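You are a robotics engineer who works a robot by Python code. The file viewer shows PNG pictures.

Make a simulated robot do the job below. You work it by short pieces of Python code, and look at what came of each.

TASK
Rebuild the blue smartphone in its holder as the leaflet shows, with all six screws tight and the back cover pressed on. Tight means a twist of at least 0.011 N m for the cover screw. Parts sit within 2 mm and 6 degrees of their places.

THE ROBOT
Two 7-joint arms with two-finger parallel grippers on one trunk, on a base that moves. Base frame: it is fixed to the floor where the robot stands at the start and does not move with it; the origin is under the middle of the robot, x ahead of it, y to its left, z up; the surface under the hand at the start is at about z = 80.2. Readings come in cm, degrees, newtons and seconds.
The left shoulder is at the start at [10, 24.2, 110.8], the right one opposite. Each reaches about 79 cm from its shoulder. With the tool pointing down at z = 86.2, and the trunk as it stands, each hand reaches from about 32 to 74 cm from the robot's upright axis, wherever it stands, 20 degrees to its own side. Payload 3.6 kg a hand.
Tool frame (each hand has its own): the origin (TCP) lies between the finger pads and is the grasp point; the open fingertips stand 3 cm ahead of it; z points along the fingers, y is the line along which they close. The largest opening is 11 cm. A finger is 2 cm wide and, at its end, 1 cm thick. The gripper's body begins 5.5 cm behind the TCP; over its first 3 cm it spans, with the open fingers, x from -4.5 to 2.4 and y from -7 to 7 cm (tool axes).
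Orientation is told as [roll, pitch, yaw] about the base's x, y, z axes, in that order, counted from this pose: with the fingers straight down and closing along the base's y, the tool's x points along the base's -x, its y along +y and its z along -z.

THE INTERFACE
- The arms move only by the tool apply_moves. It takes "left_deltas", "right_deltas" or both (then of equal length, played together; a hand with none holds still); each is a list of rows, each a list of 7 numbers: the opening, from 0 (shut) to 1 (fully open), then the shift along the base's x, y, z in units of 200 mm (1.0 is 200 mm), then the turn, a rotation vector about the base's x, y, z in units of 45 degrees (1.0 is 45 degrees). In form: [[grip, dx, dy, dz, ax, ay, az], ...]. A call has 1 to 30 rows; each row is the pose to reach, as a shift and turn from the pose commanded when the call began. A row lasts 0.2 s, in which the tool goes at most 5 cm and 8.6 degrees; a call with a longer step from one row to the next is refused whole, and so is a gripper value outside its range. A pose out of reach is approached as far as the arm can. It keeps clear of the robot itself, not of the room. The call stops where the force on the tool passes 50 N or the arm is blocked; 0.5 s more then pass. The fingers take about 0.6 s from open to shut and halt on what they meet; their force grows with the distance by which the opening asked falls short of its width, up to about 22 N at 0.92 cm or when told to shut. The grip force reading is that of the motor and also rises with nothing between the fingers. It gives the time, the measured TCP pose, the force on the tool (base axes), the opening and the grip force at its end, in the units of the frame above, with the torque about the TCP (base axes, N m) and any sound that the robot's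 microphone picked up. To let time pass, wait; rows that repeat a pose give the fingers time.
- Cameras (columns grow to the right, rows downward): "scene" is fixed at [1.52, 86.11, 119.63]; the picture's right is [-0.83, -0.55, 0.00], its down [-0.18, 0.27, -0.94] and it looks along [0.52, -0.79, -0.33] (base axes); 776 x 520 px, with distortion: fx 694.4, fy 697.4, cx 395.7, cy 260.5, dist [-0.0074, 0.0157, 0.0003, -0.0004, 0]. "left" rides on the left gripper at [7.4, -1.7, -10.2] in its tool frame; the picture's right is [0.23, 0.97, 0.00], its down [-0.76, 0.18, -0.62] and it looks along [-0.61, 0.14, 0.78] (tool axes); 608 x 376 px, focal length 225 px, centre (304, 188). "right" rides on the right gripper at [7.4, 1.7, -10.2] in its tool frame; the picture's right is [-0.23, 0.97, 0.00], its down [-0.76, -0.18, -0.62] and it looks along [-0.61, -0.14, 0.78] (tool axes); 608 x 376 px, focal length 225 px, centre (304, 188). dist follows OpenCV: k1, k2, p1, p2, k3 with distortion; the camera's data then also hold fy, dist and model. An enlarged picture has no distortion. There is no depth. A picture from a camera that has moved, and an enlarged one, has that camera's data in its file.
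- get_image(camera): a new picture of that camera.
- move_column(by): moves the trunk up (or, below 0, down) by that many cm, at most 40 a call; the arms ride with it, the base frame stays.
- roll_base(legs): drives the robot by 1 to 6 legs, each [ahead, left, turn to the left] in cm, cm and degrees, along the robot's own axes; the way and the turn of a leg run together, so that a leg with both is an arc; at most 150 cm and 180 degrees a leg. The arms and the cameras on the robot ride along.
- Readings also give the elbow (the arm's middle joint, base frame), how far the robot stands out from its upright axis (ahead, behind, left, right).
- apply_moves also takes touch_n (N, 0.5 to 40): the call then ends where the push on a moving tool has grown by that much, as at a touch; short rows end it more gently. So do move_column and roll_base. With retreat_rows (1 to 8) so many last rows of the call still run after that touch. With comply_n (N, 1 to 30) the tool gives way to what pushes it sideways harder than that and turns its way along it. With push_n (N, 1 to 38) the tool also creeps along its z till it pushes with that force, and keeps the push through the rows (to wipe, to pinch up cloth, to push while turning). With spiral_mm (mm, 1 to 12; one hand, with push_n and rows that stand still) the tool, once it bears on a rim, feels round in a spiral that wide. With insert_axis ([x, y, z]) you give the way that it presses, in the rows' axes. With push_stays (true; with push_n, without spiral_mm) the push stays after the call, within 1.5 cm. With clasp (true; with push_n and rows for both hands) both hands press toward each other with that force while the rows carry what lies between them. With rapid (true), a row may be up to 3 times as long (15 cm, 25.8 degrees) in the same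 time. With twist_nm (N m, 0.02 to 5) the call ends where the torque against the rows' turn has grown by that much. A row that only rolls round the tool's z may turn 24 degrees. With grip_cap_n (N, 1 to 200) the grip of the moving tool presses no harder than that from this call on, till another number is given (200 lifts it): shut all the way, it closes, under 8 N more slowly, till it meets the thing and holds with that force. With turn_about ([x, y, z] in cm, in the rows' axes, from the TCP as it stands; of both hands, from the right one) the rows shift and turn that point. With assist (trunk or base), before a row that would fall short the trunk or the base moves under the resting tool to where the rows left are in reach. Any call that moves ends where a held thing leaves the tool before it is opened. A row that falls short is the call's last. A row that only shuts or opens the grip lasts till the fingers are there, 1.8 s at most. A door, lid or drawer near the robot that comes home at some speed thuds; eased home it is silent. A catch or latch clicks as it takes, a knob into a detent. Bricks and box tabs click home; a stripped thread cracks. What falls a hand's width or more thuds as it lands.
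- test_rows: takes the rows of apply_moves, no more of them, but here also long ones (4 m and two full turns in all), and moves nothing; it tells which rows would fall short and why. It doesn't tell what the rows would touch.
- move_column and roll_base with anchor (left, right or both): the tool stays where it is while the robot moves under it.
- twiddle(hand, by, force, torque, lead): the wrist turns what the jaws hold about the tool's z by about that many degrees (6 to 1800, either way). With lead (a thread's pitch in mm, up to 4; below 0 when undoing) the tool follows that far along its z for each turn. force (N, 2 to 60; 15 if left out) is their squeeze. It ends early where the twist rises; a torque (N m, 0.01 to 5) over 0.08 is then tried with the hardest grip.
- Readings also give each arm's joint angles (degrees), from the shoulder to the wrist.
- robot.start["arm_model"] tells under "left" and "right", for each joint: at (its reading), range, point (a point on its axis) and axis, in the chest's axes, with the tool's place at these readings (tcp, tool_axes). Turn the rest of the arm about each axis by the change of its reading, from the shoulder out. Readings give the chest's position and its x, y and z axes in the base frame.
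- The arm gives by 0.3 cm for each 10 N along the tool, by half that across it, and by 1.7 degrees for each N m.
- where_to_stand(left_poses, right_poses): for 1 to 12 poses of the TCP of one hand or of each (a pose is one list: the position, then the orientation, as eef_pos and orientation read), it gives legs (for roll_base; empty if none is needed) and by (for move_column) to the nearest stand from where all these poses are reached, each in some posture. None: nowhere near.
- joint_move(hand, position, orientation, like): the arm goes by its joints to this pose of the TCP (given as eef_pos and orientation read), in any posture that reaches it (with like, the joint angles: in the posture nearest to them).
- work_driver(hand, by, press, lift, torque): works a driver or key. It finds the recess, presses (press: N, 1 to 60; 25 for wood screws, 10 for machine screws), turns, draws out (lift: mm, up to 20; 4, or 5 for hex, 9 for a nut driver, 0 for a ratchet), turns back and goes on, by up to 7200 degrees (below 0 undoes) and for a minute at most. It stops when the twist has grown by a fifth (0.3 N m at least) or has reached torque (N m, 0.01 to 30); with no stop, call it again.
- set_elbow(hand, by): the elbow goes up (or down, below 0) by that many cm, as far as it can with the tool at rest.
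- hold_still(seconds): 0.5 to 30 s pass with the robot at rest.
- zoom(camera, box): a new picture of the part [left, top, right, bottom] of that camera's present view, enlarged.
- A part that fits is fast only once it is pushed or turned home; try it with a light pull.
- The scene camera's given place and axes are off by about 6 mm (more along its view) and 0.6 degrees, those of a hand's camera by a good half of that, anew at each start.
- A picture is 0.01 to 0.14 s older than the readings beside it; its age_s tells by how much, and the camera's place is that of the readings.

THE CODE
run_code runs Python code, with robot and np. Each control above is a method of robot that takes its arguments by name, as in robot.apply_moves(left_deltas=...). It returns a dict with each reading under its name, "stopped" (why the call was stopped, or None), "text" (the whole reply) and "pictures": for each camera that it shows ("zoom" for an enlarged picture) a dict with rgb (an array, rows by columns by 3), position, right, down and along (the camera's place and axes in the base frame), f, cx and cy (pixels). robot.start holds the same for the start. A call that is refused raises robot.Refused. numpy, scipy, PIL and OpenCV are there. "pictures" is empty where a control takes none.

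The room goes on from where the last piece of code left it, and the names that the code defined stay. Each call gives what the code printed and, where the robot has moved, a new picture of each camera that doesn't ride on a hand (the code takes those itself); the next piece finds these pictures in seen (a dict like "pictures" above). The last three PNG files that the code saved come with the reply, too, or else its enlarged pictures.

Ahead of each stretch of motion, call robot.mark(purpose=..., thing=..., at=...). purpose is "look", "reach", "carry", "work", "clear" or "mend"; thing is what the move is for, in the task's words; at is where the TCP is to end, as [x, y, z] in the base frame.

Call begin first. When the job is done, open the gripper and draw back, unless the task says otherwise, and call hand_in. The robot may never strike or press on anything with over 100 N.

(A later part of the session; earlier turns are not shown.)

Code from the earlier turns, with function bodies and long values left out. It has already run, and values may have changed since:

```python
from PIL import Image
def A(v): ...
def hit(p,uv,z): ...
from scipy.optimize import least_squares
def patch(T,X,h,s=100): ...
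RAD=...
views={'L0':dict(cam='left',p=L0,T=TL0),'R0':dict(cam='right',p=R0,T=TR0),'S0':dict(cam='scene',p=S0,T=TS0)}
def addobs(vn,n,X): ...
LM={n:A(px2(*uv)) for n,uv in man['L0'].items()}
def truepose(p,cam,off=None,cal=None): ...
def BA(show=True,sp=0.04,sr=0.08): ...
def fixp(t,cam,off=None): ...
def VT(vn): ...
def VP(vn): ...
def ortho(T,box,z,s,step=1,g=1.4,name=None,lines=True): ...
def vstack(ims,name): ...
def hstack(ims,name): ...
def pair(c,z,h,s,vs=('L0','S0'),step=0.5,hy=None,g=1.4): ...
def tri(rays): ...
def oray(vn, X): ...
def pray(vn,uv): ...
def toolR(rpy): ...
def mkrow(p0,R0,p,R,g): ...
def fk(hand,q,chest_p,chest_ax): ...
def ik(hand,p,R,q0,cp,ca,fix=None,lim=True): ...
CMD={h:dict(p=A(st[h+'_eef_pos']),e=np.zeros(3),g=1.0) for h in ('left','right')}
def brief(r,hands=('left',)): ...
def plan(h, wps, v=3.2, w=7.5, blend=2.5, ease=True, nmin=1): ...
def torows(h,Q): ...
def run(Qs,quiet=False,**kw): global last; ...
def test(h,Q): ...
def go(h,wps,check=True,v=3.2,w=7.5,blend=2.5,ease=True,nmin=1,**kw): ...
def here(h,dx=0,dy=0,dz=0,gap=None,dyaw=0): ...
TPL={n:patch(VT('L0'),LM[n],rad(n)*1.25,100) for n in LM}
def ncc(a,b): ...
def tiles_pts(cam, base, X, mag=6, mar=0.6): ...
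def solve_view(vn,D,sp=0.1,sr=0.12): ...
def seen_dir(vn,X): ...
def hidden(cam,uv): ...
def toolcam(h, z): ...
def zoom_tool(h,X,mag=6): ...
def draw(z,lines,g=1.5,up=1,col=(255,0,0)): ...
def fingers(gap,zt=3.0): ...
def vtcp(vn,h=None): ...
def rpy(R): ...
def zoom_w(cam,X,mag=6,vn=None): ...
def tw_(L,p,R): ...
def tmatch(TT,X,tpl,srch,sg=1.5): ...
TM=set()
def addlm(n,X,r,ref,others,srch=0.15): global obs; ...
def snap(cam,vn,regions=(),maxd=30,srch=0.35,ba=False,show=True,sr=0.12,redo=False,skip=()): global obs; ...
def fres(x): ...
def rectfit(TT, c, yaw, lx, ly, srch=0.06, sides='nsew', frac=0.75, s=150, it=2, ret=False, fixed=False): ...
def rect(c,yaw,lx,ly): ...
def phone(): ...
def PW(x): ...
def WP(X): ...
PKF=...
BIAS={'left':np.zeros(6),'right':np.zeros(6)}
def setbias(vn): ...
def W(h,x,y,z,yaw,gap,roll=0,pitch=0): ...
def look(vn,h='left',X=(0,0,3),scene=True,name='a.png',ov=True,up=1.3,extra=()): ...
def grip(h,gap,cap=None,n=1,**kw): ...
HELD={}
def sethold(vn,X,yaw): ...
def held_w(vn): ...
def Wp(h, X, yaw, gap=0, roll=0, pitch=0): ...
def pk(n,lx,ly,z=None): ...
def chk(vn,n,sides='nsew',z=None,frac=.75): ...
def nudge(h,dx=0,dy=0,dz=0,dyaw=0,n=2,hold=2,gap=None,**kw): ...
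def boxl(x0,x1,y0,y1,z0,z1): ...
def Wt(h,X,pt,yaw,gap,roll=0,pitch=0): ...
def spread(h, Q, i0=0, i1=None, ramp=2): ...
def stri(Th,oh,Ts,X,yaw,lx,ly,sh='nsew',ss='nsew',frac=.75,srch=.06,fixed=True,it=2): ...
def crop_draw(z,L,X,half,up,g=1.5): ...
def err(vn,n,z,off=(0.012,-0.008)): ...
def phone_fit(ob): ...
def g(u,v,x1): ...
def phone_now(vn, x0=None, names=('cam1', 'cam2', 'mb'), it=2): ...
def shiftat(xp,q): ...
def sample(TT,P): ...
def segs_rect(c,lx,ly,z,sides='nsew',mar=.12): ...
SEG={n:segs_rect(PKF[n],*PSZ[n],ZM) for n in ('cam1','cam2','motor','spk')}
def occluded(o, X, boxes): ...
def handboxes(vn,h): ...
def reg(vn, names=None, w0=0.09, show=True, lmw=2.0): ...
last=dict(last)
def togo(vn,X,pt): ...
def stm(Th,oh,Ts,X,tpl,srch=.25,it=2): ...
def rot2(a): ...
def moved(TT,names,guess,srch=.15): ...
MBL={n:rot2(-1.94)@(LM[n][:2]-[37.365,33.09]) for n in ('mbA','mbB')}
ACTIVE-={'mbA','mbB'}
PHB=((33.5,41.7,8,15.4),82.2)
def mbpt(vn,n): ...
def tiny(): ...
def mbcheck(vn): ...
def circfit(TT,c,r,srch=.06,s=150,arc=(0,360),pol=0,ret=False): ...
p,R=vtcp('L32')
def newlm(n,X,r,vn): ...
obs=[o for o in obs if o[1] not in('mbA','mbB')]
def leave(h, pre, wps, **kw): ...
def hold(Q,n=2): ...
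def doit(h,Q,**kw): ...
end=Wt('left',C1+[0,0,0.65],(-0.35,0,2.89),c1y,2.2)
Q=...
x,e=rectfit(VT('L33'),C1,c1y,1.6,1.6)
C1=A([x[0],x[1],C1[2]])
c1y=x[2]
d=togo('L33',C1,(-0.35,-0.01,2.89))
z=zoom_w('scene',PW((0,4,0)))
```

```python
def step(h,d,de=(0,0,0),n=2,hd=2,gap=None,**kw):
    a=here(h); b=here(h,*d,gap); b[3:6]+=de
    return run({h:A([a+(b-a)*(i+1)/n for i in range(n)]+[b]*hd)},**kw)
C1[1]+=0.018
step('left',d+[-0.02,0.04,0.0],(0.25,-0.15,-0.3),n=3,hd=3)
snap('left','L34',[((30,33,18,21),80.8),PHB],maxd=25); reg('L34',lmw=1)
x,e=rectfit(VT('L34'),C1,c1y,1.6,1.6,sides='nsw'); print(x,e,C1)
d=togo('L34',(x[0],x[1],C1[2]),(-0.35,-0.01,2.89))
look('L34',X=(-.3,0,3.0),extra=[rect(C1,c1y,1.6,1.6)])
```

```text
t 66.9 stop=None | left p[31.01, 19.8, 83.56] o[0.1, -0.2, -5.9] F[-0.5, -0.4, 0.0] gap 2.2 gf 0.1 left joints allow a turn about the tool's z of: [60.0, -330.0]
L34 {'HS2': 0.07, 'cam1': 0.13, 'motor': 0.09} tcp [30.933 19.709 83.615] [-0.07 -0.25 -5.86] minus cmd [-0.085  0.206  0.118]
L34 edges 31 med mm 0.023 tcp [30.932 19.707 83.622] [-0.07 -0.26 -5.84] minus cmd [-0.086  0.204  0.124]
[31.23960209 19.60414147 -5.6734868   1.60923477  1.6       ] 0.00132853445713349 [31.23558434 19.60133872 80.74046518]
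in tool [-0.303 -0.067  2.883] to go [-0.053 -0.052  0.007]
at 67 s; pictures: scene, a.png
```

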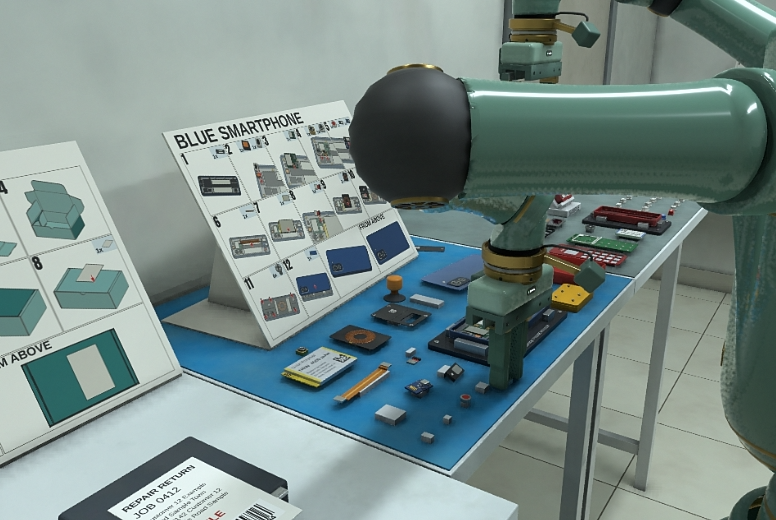

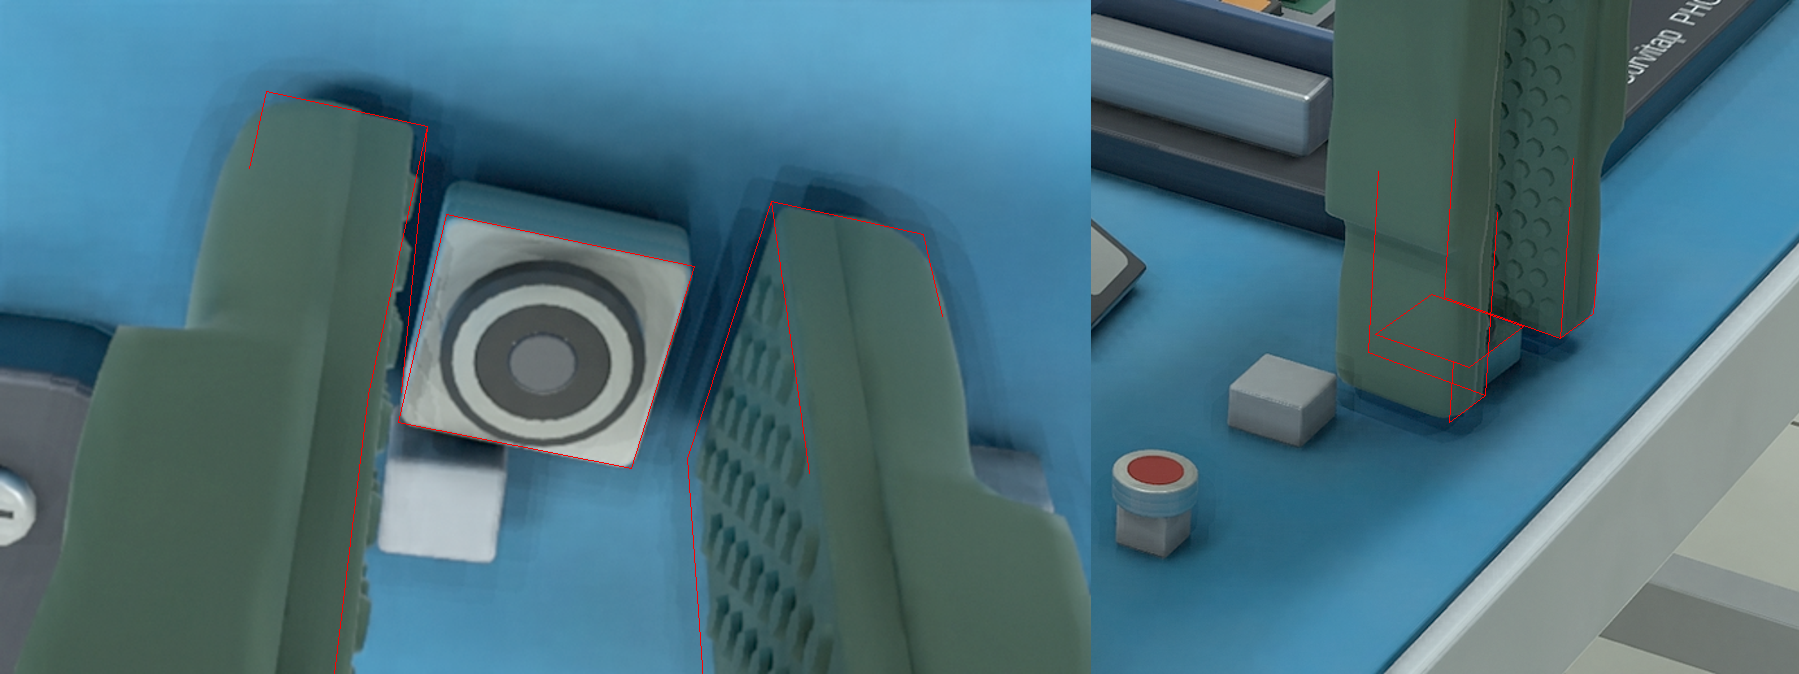

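```python
grip('left',0,5); ACTIVE.discard('cam1')
snap('left','L35',[((30,33,18,21),80.8),PHB],maxd=25); reg('L35',lmw=1)
x,e=rectfit(VT('L35'),C1+[0,.06,0],c1y,1.6,1.6,sides='nsw',srch=.08); print(x,e)
c,r,e,n=circfit(VT('L35'),(x[0],x[1],C1[2]+.19),.43,pol=1); print(c,r,e,n)
sethold('L35',(x[0],c[1],C1[2]),x[2]); HELD['left']['box']=(A([-.85,-.85,-.25]),A([.85,.85,.6]))
look('L35',X=(-.3,0,3.0),extra=[rect(held_w('L35')[0],x[2],1.6,1.6)],scene=False)
def tilt_target(h,edge_local,edge_ph,e):
    # tool pose e (rpy) with the held part's local point (tool axes, from its ref point) at edge_ph
    p=PW(edge_ph)-toolR(e)@(HELD[h]['pt']+A(edge_local)); return p
def err2(vn,edge_local,edge_ph):
    h=views[vn]['cam']; p,R=vtcp(vn); d=PW(edge_ph)-(p+R@(HELD[h]['pt']+A(edge_local))); print('to go',np.round(d,3),'rpy',np.round(rpy(R),2)); return d
EL=(0,-0.79,0.55); EP=(-1.9,3.875,-0.42); E_=A([8,0,phone()[2]])
BIAS['left']=A([0.10,-0.1,-0.08,0.1,0.0,0.1])
end=W('left',*(tilt_target('left',EL,EP,E_)+[0,0,0.8]),E_[2],0,E_[0],E_[1])
robot.mark(purpose='carry',thing='silver camera (step 4)',at=(end[:3]-[0,0,.8]).tolist())
doit('left',hold(plan('left',[here('left',dx=-.1,dz=3.8),np.r_[end[:3]+[0,0,1.6],end[3:]],end],blend=1.5),2))
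snap('left','L36',[PHB],maxd=25); reg('L36',lmw=1); d=err2('L36',EL,EP)
def heldbox(vn,lx,ly,h_):
    h=views[vn]['cam']; p,R=vtcp(vn); c=HELD[h]['pt']; return tw_([[c+(i*lx/2,j*ly/2,z) for i,j in ((1,1),(1,-1),(-1,-1),(-1,1),(1,1))] for z in (0,h_)],p,R)
look('L36',X=(-.3,0,3.3),extra=heldbox('L36',1.6,1.6,.55)+[pk('cam1',1.65,1.65)],name='b.png',ov=False)
```

```text
t 67.7 stop=None | left p[31.0, 19.71, 83.49] o[0.1, -0.1, -5.9] F[-0.2, 0.7, -0.9] gap 1.54 gf 6.4 left joints allow a turn about the tool's z of: [60.0, -330.0]
L35 {'HS2': 0.04, 'motor': 0.07} tcp [30.934 19.646 83.598] [-0.1  -0.15 -5.83] minus cmd [-0.085  0.144  0.101]
L35 edges 31 med mm 0.025 tcp [30.924 19.641 83.615] [-0.1  -0.17 -5.84] minus cmd [-0.094  0.139  0.117]
[31.22302843 19.5974206  -5.72427957  1.61031311  1.6       ] 0.0014961692936488191
[31.22896843 19.59280475 80.93046518] 0.4396117870929469 0.0007530865504623563 60
held [-0.293 -0.013  2.875] 0.12
t 69.6 stop=None | left p[35.3, 12.6, 86.18] o[8.2, 0.0, -0.2] F[0.0, 0.3, -0.3] gap 1.54 gf 6.0 left joints allow a turn about the tool's z of: [60.0, -320.0]
L36 {'HS2': 0.05, 'motor': 0.06, 'spk': 0.05} tcp [35.226 12.64  86.223] [ 8.07 -0.05 -0.26] minus cmd [-0.141 -0.036  0.014]
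L36 edges 100 med mm 0.026 tcp [35.226 12.633 86.234] [ 8.08  0.   -0.31] minus cmd [-0.141 -0.042  0.025]
to go [ 0.042  0.138 -0.744] rpy [ 8.08  0.   -0.31]
at 70 s; pictures: scene, a.png, b.png
```

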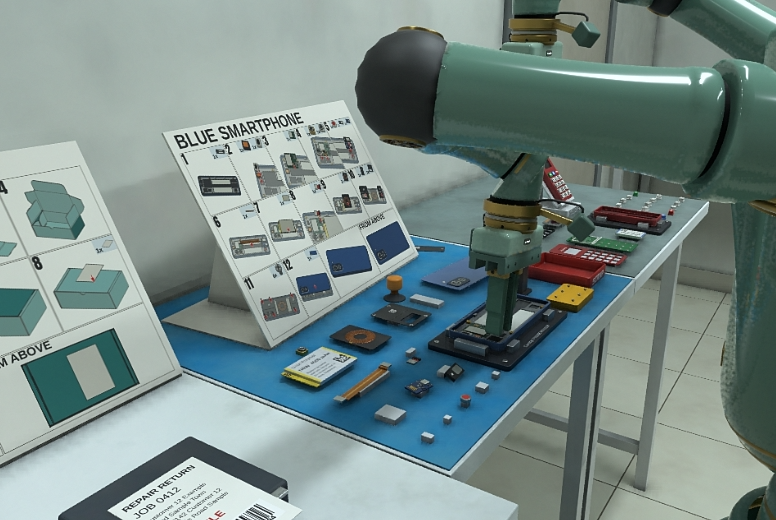

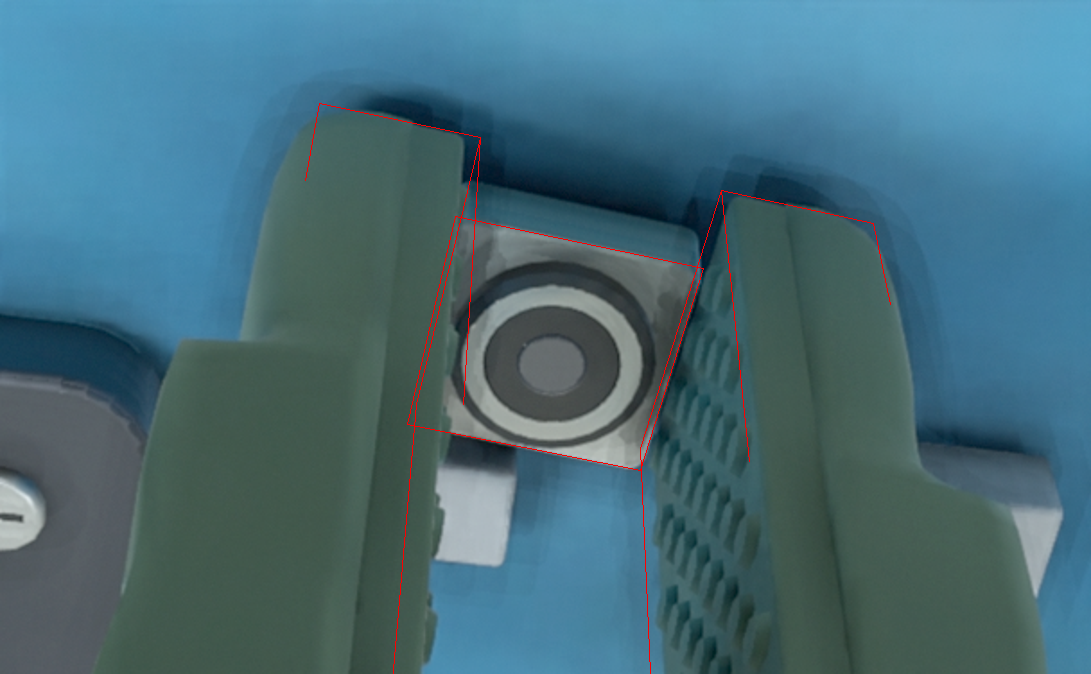

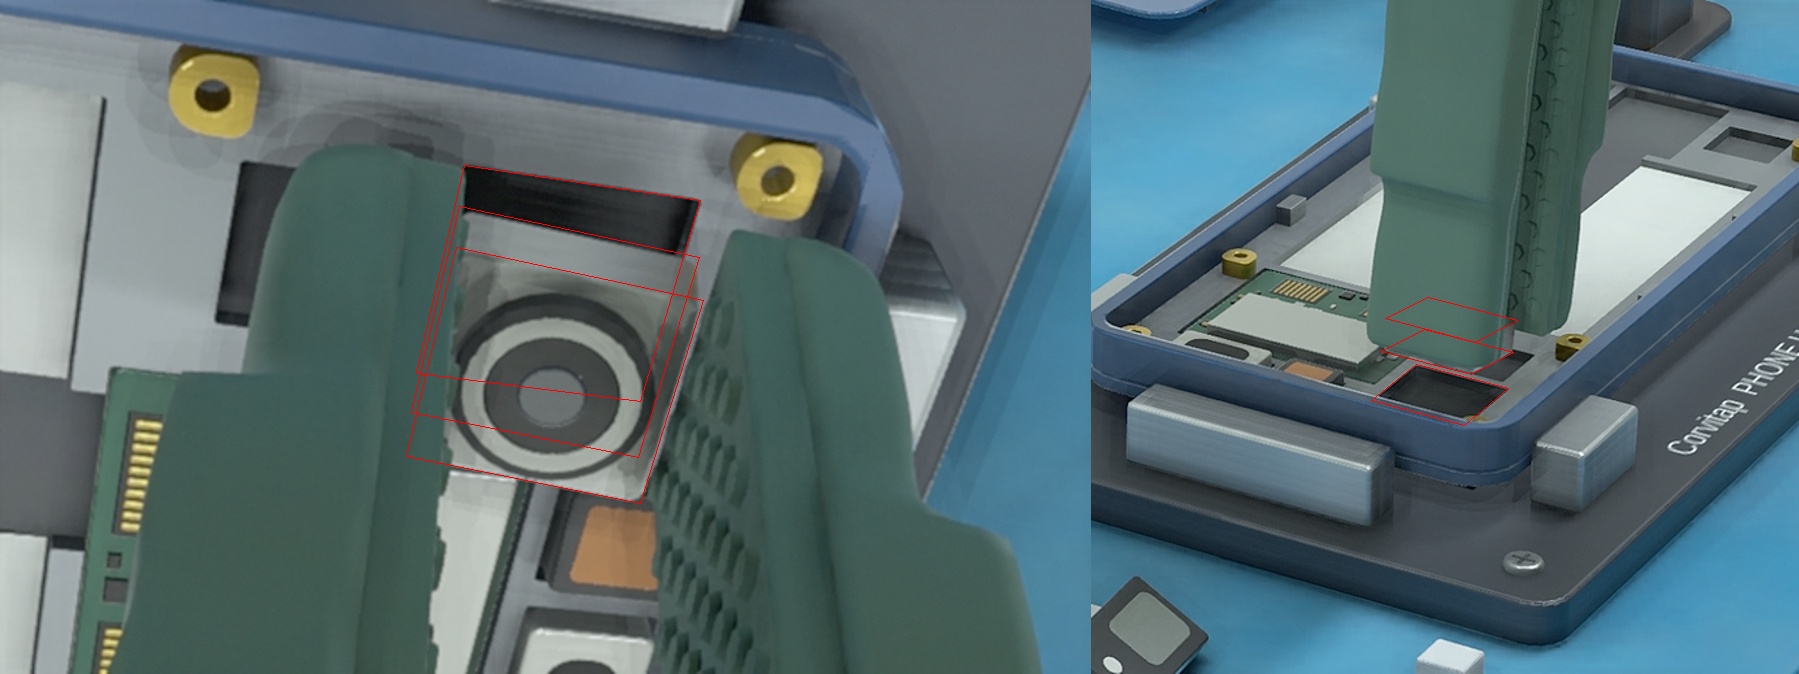

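```python
step('left',d+[0,0.02,0.2],n=3,hd=2)
snap('left','L37',[PHB],maxd=25); reg('L37',lmw=1); d=err2('L37',EL,EP)
look('L37',X=(-.3,0,3.3),extra=heldbox('L37',1.6,1.6,.55)+[pk('cam1',1.65,1.65)],ov=False,scene=False)
```

```text
t 70.8 stop=None | left p[35.4, 12.93, 85.59] o[8.1, 0.0, -0.2] F[-1.3, 0.1, -0.2] gap 1.54 gf 6.0 left joints allow a turn about the tool's z of: [60.0, -320.0]
L37 {'HS2': 0.02, 'motor': 0.05, 'spk': 0.05} tcp [35.315 12.946 85.707] [ 8.02  0.05 -0.22] minus cmd [-0.093  0.113  0.041]
L37 edges 96 med mm 0.025 tcp [35.29  12.929 85.743] [ 7.99  0.03 -0.33] minus cmd [-0.118  0.096  0.077]
to go [-0.02  -0.152 -0.253] rpy [ 7.99  0.03 -0.33]
at 71 s; pictures: scene, a.png
```

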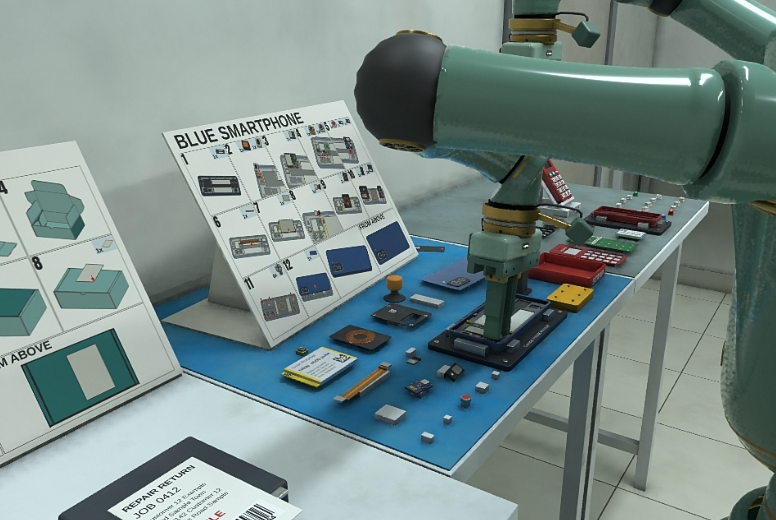

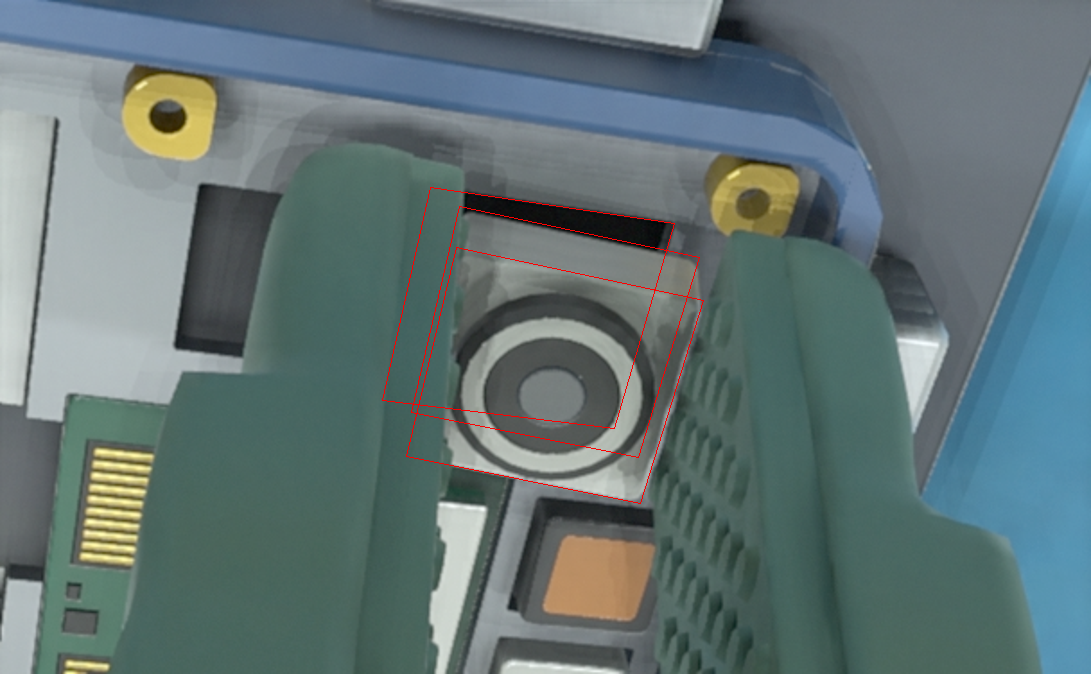

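```python
def insert(h,d,n=3,hd=2,**kw):
    Q=[here(h,d[0],d[1],d[2]*0.15)]+[here(h,d[0],d[1],d[2]*(0.15+0.85*(i+1)/n)) for i in range(n)]; Q+=[Q[-1]]*hd
    r=run({h:A(Q)},**kw); print('mean',r.get(h+'_mean force')); return r
insert('left',d+[0.005,0.01,0],n=2)
snap('left','L38',[PHB],maxd=25); reg('L38',lmw=1); d=err2('L38',EL,EP)
look('L38',X=(-.3,0,3.3),extra=heldbox('L38',1.6,1.6,.55)+[pk('cam1',1.65,1.65)],ov=False,scene=False)
```

```text
t 71.9 stop=None | left p[35.25, 12.79, 85.45] o[8.1, 0.0, -0.2] F[1.6, -0.7, -0.7] gap 1.54 gf 6.0 left joints allow a turn about the tool's z of: [60.0, -320.0]
mean [-0.19, -0.47, 0.0]
L38 {'motor': 0.05, 'spk': 0.03} tcp [35.285 12.856 85.46 ] [ 7.99 -0.03 -0.31] minus cmd [-0.108  0.166  0.048]
L38 edges 83 med mm 0.026 tcp [35.275 12.842 85.482] [ 7.98 -0.01 -0.35] minus cmd [-0.119  0.152  0.07 ]
to go [-0.008 -0.066  0.007] rpy [ 7.98 -0.01 -0.35]
at 72 s; pictures: scene, a.png
```

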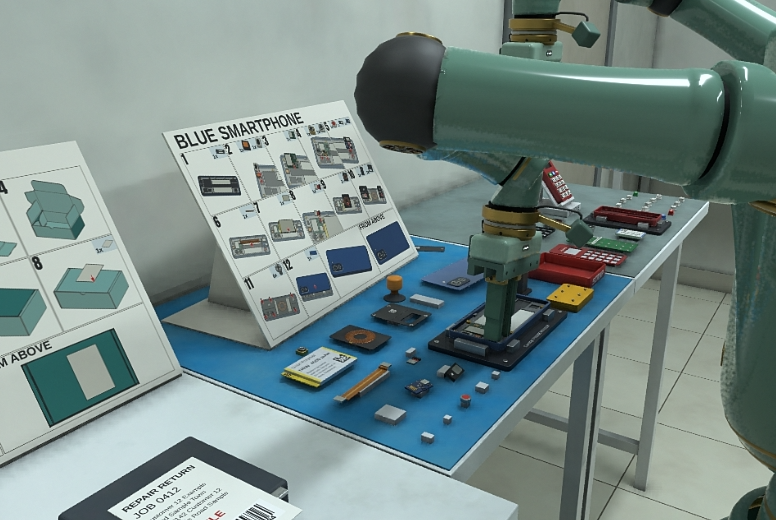

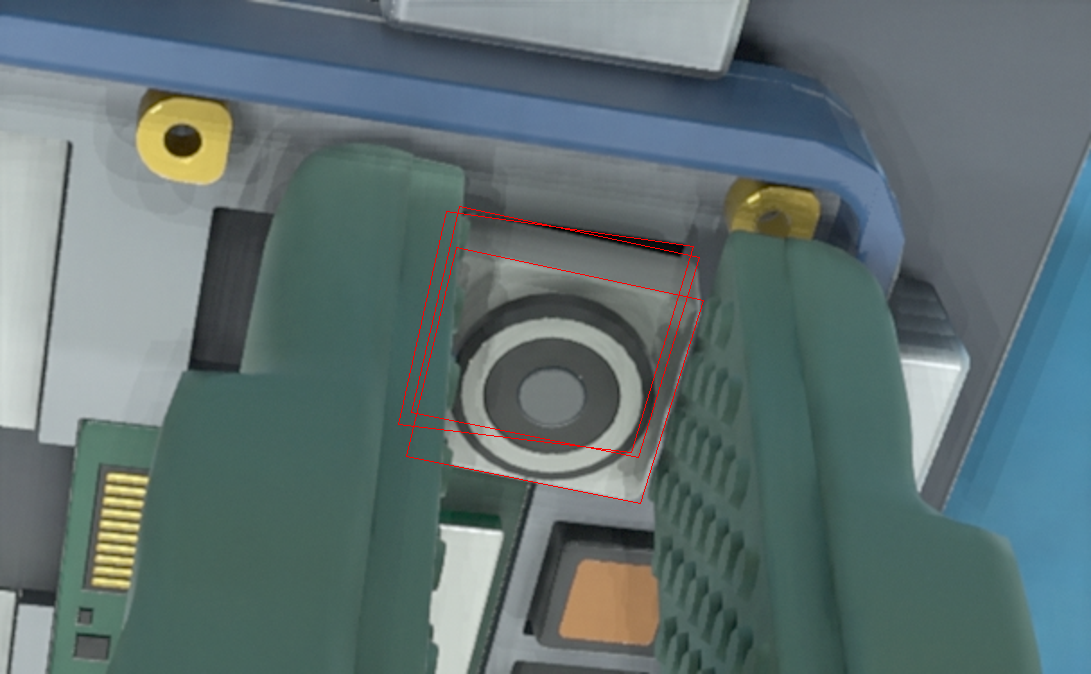

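```python
step('left',(-0.005,-0.085,0),n=1,hd=2); print(last['left_mean force'])
snap('left','L39',[PHB],maxd=25); reg('L39',lmw=1); d=err2('L39',EL,EP)
if -0.02<d[1]<0.06 and abs(d[0])<0.05:
    grip('left',1.95); del HELD['left']
    snap('left','L40',[PHB],maxd=25); reg('L40',names=['cam2','motor','cb','spk'],lmw=1)
    c,r,e,n=circfit(VT('L40'),PW((*PKF['cam1'],0.27)),.44,pol=1,srch=.08); print(WP(c),r,e,n)
    look('L40',X=(-.3,0,3.3),extra=[pk('cam1',1.65,1.65),pk('cam1',1.6,1.6,.07)],ov=False)
else: tiny()
```

```text
t 72.7 stop=None | left p[35.41, 12.69, 85.44] o[8.2, 0.0, -0.2] F[0.5, 1.5, 1.4] gap 1.54 gf 5.9 left joints allow a turn about the tool's z of: [60.0, -320.0]
[-0.22, 0.81, 0.4]
L39 {'motor': 0.06, 'spk': 0.05} tcp [35.303 12.743 85.496] [ 8.05 -0.   -0.3 ] minus cmd [-0.085  0.137  0.084]
L39 edges 91 med mm 0.024 tcp [35.3   12.725 85.531] [ 8.02  0.02 -0.33] minus cmd [-0.088  0.12   0.119]
to go [-0.031  0.049 -0.041] rpy [ 8.02  0.02 -0.33]
t 73.4 stop=None | left p[35.35, 12.6, 85.44] o[8.2, 0.0, -0.2] F[0.3, -0.8, -0.1] gap 1.96 gf 0.1 left joints allow a turn about the tool's z of: [60.0, -320.0]
L40 {'motor': 0.07, 'spk': 0.04} tcp [35.284 12.644 85.518] [ 8.01  0.07 -0.34] minus cmd [-0.104  0.038  0.106]
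L40 edges 79 med mm 0.023 tcp [35.296 12.635 85.504] [ 8.09  0.03 -0.27] minus cmd [-0.093  0.03   0.092]
[-1.9238764   4.65584408  0.27      ] 0.43767501767514555 0.0010222370110612444 60
at 73 s; pictures: scene, a.png
```

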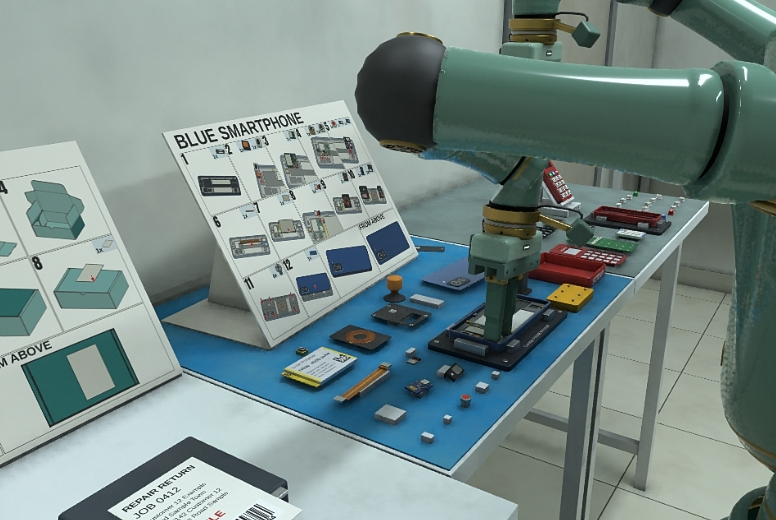

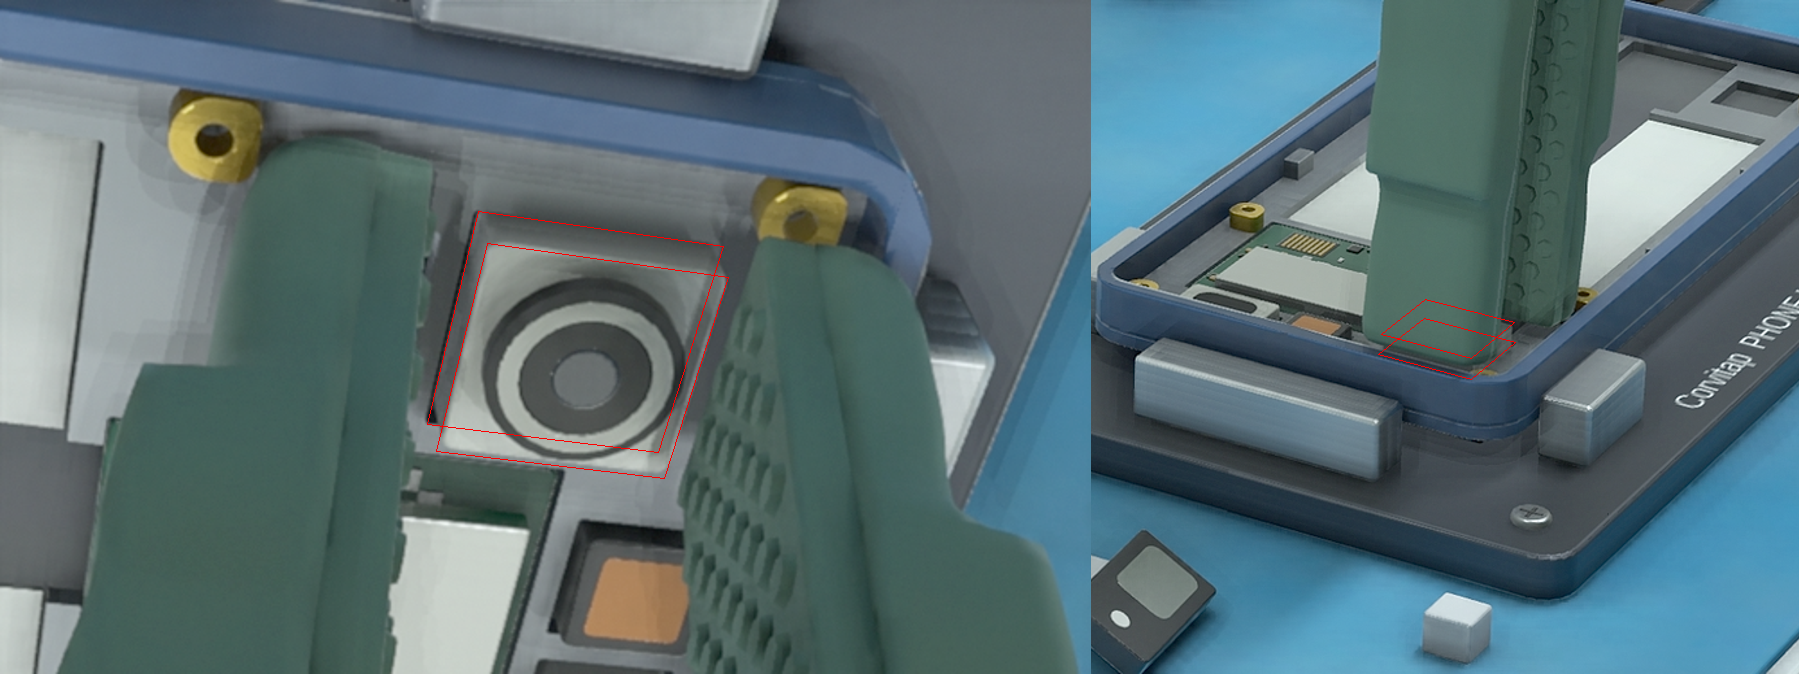

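```python
del SEG['cam1']
C2=A([55.655,26.765,80.75]); c2y=0.3
BIAS['left']=A([0.06,-0.08,-0.08,0.0,0.0,0.1])
end=Wt('left',C2+[0,0,0.75],(-0.8,0,2.89),90+c2y,1.8)
robot.mark(purpose='reach',thing='gold camera (step 4)',at=(end[:3]-[0,0,.75]).tolist())
doit('left',hold(plan('left',[here('left',dy=-.2,dz=3.2),np.r_[end[:3]+[0,0,3.3],end[3:]],end],blend=1.8),2),grip_cap_n=200)
snap('left','L41',[((54.5,57,25.5,28),80.8)],maxd=25)
x,e=rectfit(VT('L41'),C2,c2y,1.2,1.2,sides='se',srch=.08); print(x,e,C2)
c,r,e,n=circfit(VT('L41'),(C2[0],C2[1],80.92),.33,pol=1); print(c,r,e,n,LM['cam2'])
d=togo('L41',C2,(-0.8,-0.01,2.89))
look('L41',X=(-.5,0,3.3),extra=[rect(C2,c2y,1.2,1.2)])
z=zoom_w('scene',PW((0,4,0))); draw(z,[pk('cam2',1.25,1.25),pk('cam1',1.6,1.6,.07)],up=1).save('c.png')
```

```text
t 77.3 stop=None | left p[55.69, 25.93, 84.27] o[0.0, 0.1, 90.4] F[0.1, -0.3, -0.1] gap 1.86 gf 0.0 left joints allow a turn about the tool's z of: [90.0, -270.0]
L41 {'batQ': 0.02, 'coil': 0.02} tcp [55.57  25.882 84.315] [-1.000e-01 -2.000e-02  9.024e+01] minus cmd [-0.149 -0.003  0.005]
[55.69897229 26.75035956 -1.11282619  1.2         1.2       ] 0.002971696588082162 [55.655 26.765 80.75 ]
[55.69265152 26.76229756 80.92      ] 0.3363894320929176 0.0021703024132767035 60 [55.69017816 26.76621887 80.91784938]
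in tool [-0.882 -0.082  3.566] to go [ 0.073  0.082 -0.676]
at 77 s; pictures: scene, a.png, c.png
```

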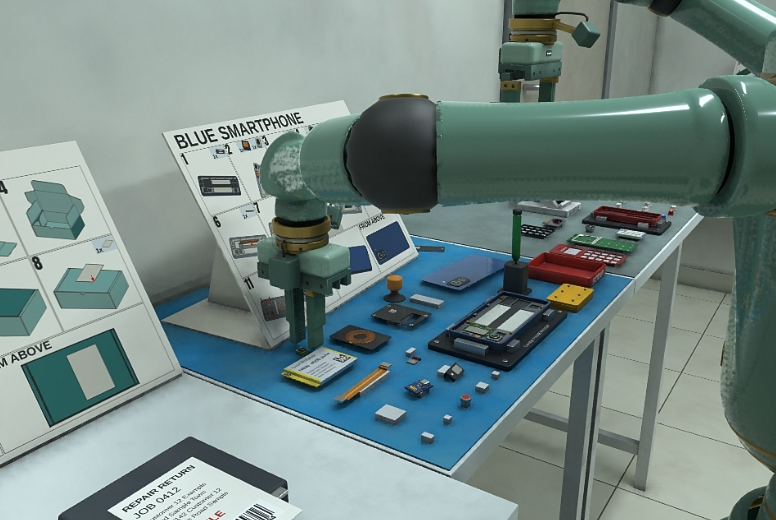

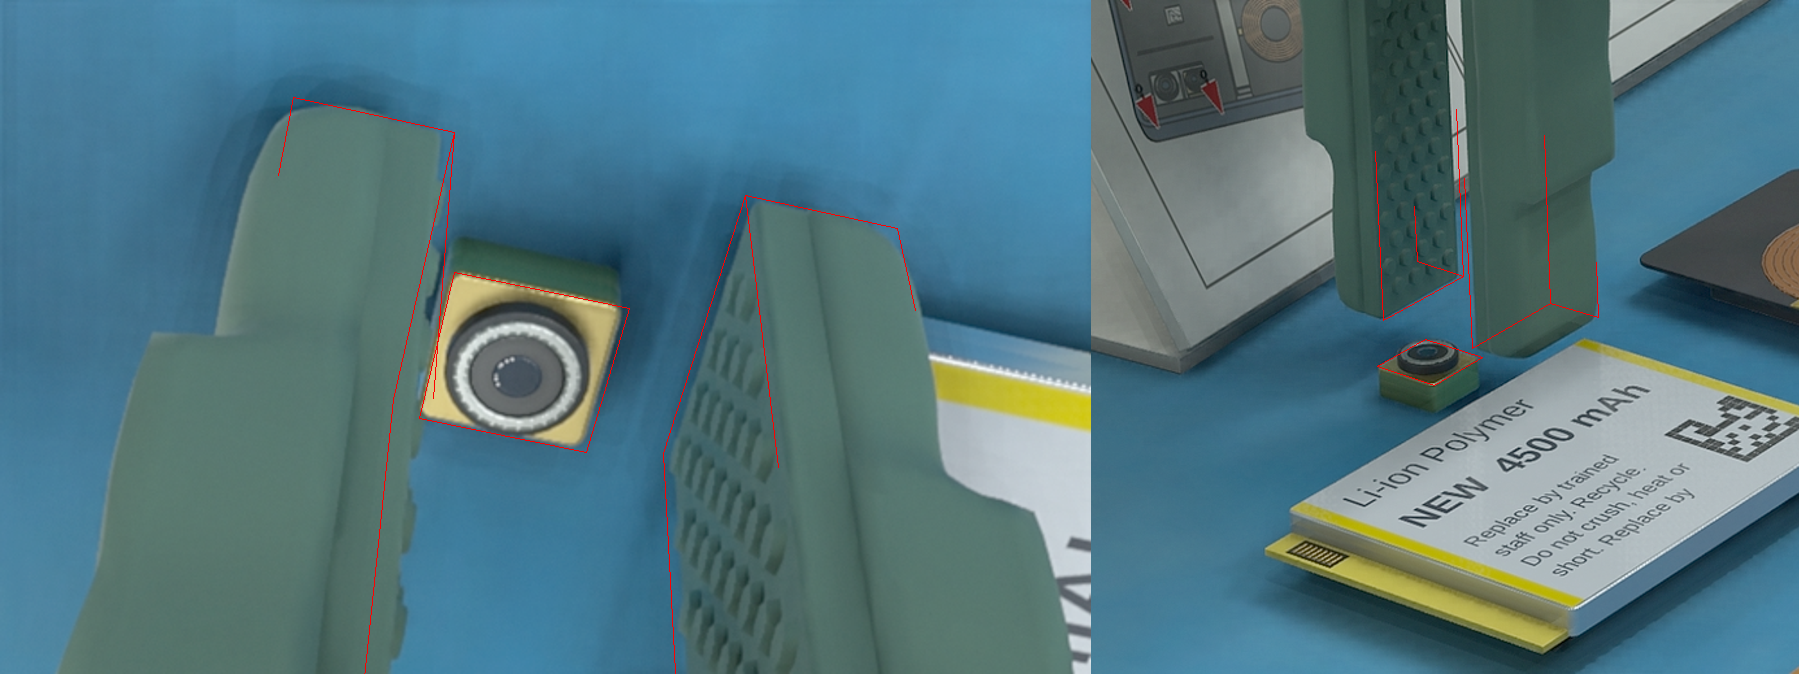

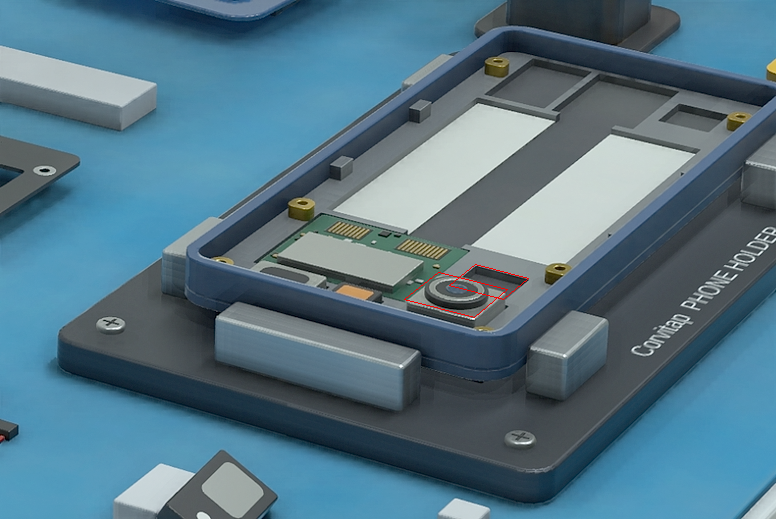

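```python
C2=A([55.69,26.755,80.75])
step('left',(0.09,0.0,-0.71),(0.1,0,-.2),n=3,hd=3)
snap('left','L42',[((54.5,57,25.5,28),80.8)],maxd=25)
c,r,e,n=circfit(VT('L42'),(C2[0],C2[1],80.92),.336,pol=1); print(c,r,e,n)
d=togo('L42',(c[0],c[1],C2[2]),(-0.8,-0.01,2.89))
look('L42',X=(-.5,0,3.0),extra=[rect(C2,c2y,1.2,1.2)])
```

```text
t 78.6 stop=None | left p[55.83, 26.06, 83.62] o[-0.1, 0.1, 90.3] F[-0.7, -0.2, 0.9] gap 1.86 gf 0.0 left joints allow a turn about the tool's z of: [90.0, -270.0]
L42 {'batQ': 0.01, 'cbA': 0.04, 'coil': 0.03} tcp [55.734 25.91  83.641] [-2.00e-01  1.00e-02  9.02e+01] minus cmd [-0.075  0.025  0.041]
[55.69420989 26.76718939 80.92      ] 0.3356116899512135 0.0020563611672479443 60
in tool [-0.858  0.047  2.89 ] to go [-0.058  0.058 -0.   ]
at 79 s; pictures: scene, a.png
```

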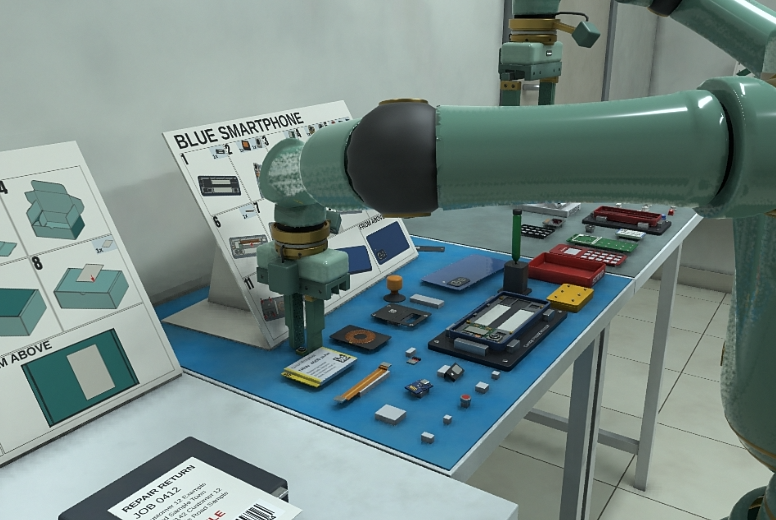

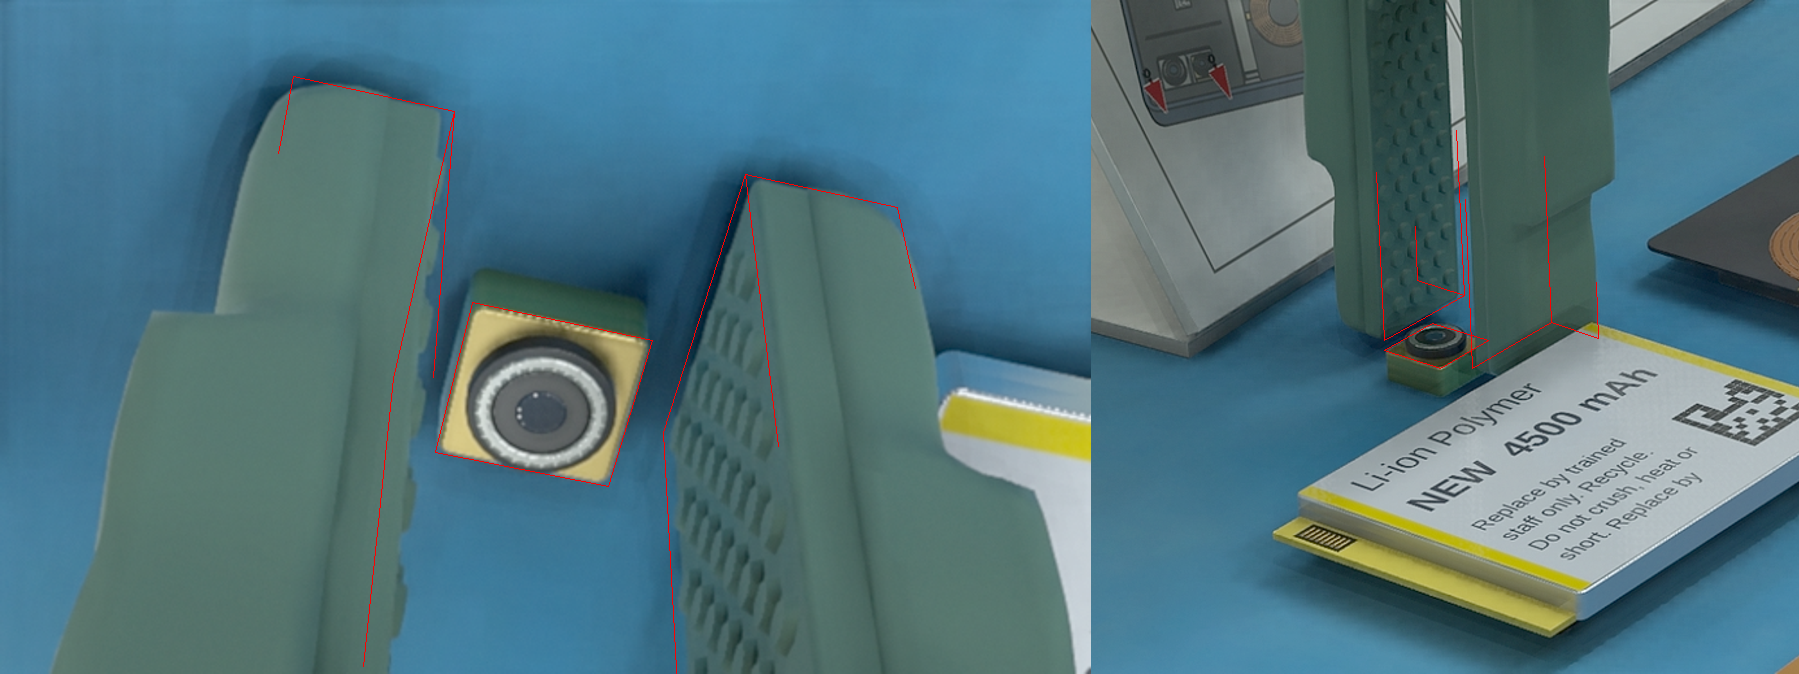

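```python
grip('left',0,5); ACTIVE.discard('cam2')
snap('left','L43',[((54.5,57,25.5,28),80.8)],maxd=25)
c,r,e,n=circfit(VT('L43'),(C2[0]+.05,C2[1],80.92),.336,pol=1,srch=.08); print(c,r,e,n)
sethold('L43',(c[0],c[1],C2[2]),rpy(vtcp('L43')[1])[2]-90); HELD['left']['box']=(A([-.65,-.65,-.25]),A([.65,.65,.6]))
look('L43',X=(-.5,0,3.0),extra=heldbox('L43',1.2,1.2,.55))
EL=(0,-0.59,0.55); EP=(-1.32,3.005,-0.41); E_=A([8,0,90+phone()[2]])
BIAS['left']=A([0.11,-0.09,-0.07,0.05,0.0,0.1])
end=W('left',*(tilt_target('left',EL,EP,E_)+[0,0,0.85]),E_[2],0,E_[0],E_[1])
robot.mark(purpose='carry',thing='gold camera (step 4)',at=(end[:3]-[0,0,.85]).tolist())
doit('left',hold(plan('left',[here('left',dz=4),np.r_[end[:3]+[0,0,1.8],end[3:]],end],blend=1.5),3))
snap('left','L44',[PHB],maxd=25); reg('L44',lmw=1); d=err2('L44',EL,EP)
look('L44',X=(-.3,0,3.3),extra=heldbox('L44',1.2,1.2,.55)+[pk('cam2',1.25,1.25)],name='b.png',ov=False)
```

```text
t 80.0 stop=None | left p[55.82, 26.01, 83.6] o[0.1, 0.2, 90.2] F[0.2, 0.1, -0.6] gap 1.16 gf 4.6 left joints allow a turn about the tool's z of: [90.0, -270.0]
L43 {'batH': 0.04, 'batQ': 0.03, 'cbA': 0.02, 'coil': 0.05} tcp [55.724 25.871 83.609] [2.000e-02 7.000e-02 9.025e+01] minus cmd [-0.085 -0.014  0.009]
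[55.73130133 26.8125189  80.92      ] 0.336498342025772 0.002732974132859889 60
held [-0.945 -0.013  2.858] -90.0
t 83.1 stop=None | left p[36.13, 10.54, 86.34] o[8.0, 0.0, 90.0] F[-0.5, 0.4, -0.3] gap 1.16 gf 4.9 left joints allow a turn about the tool's z of: [140.0, -240.0]
L44 {'P1': 0.01, 'P3': 0.03, 'P4': 0.03, 'mbA': 0.01, 'mbB': 0.05} tcp [36.058 10.576 86.304] [ 7.98 -0.11 89.99] minus cmd [-0.062  0.028  0.069]
reg: few edges 7
to go [-0.046  0.055 -0.851] rpy [ 7.98 -0.11 89.99]
at 83 s; pictures: scene, a.png, b.png
```

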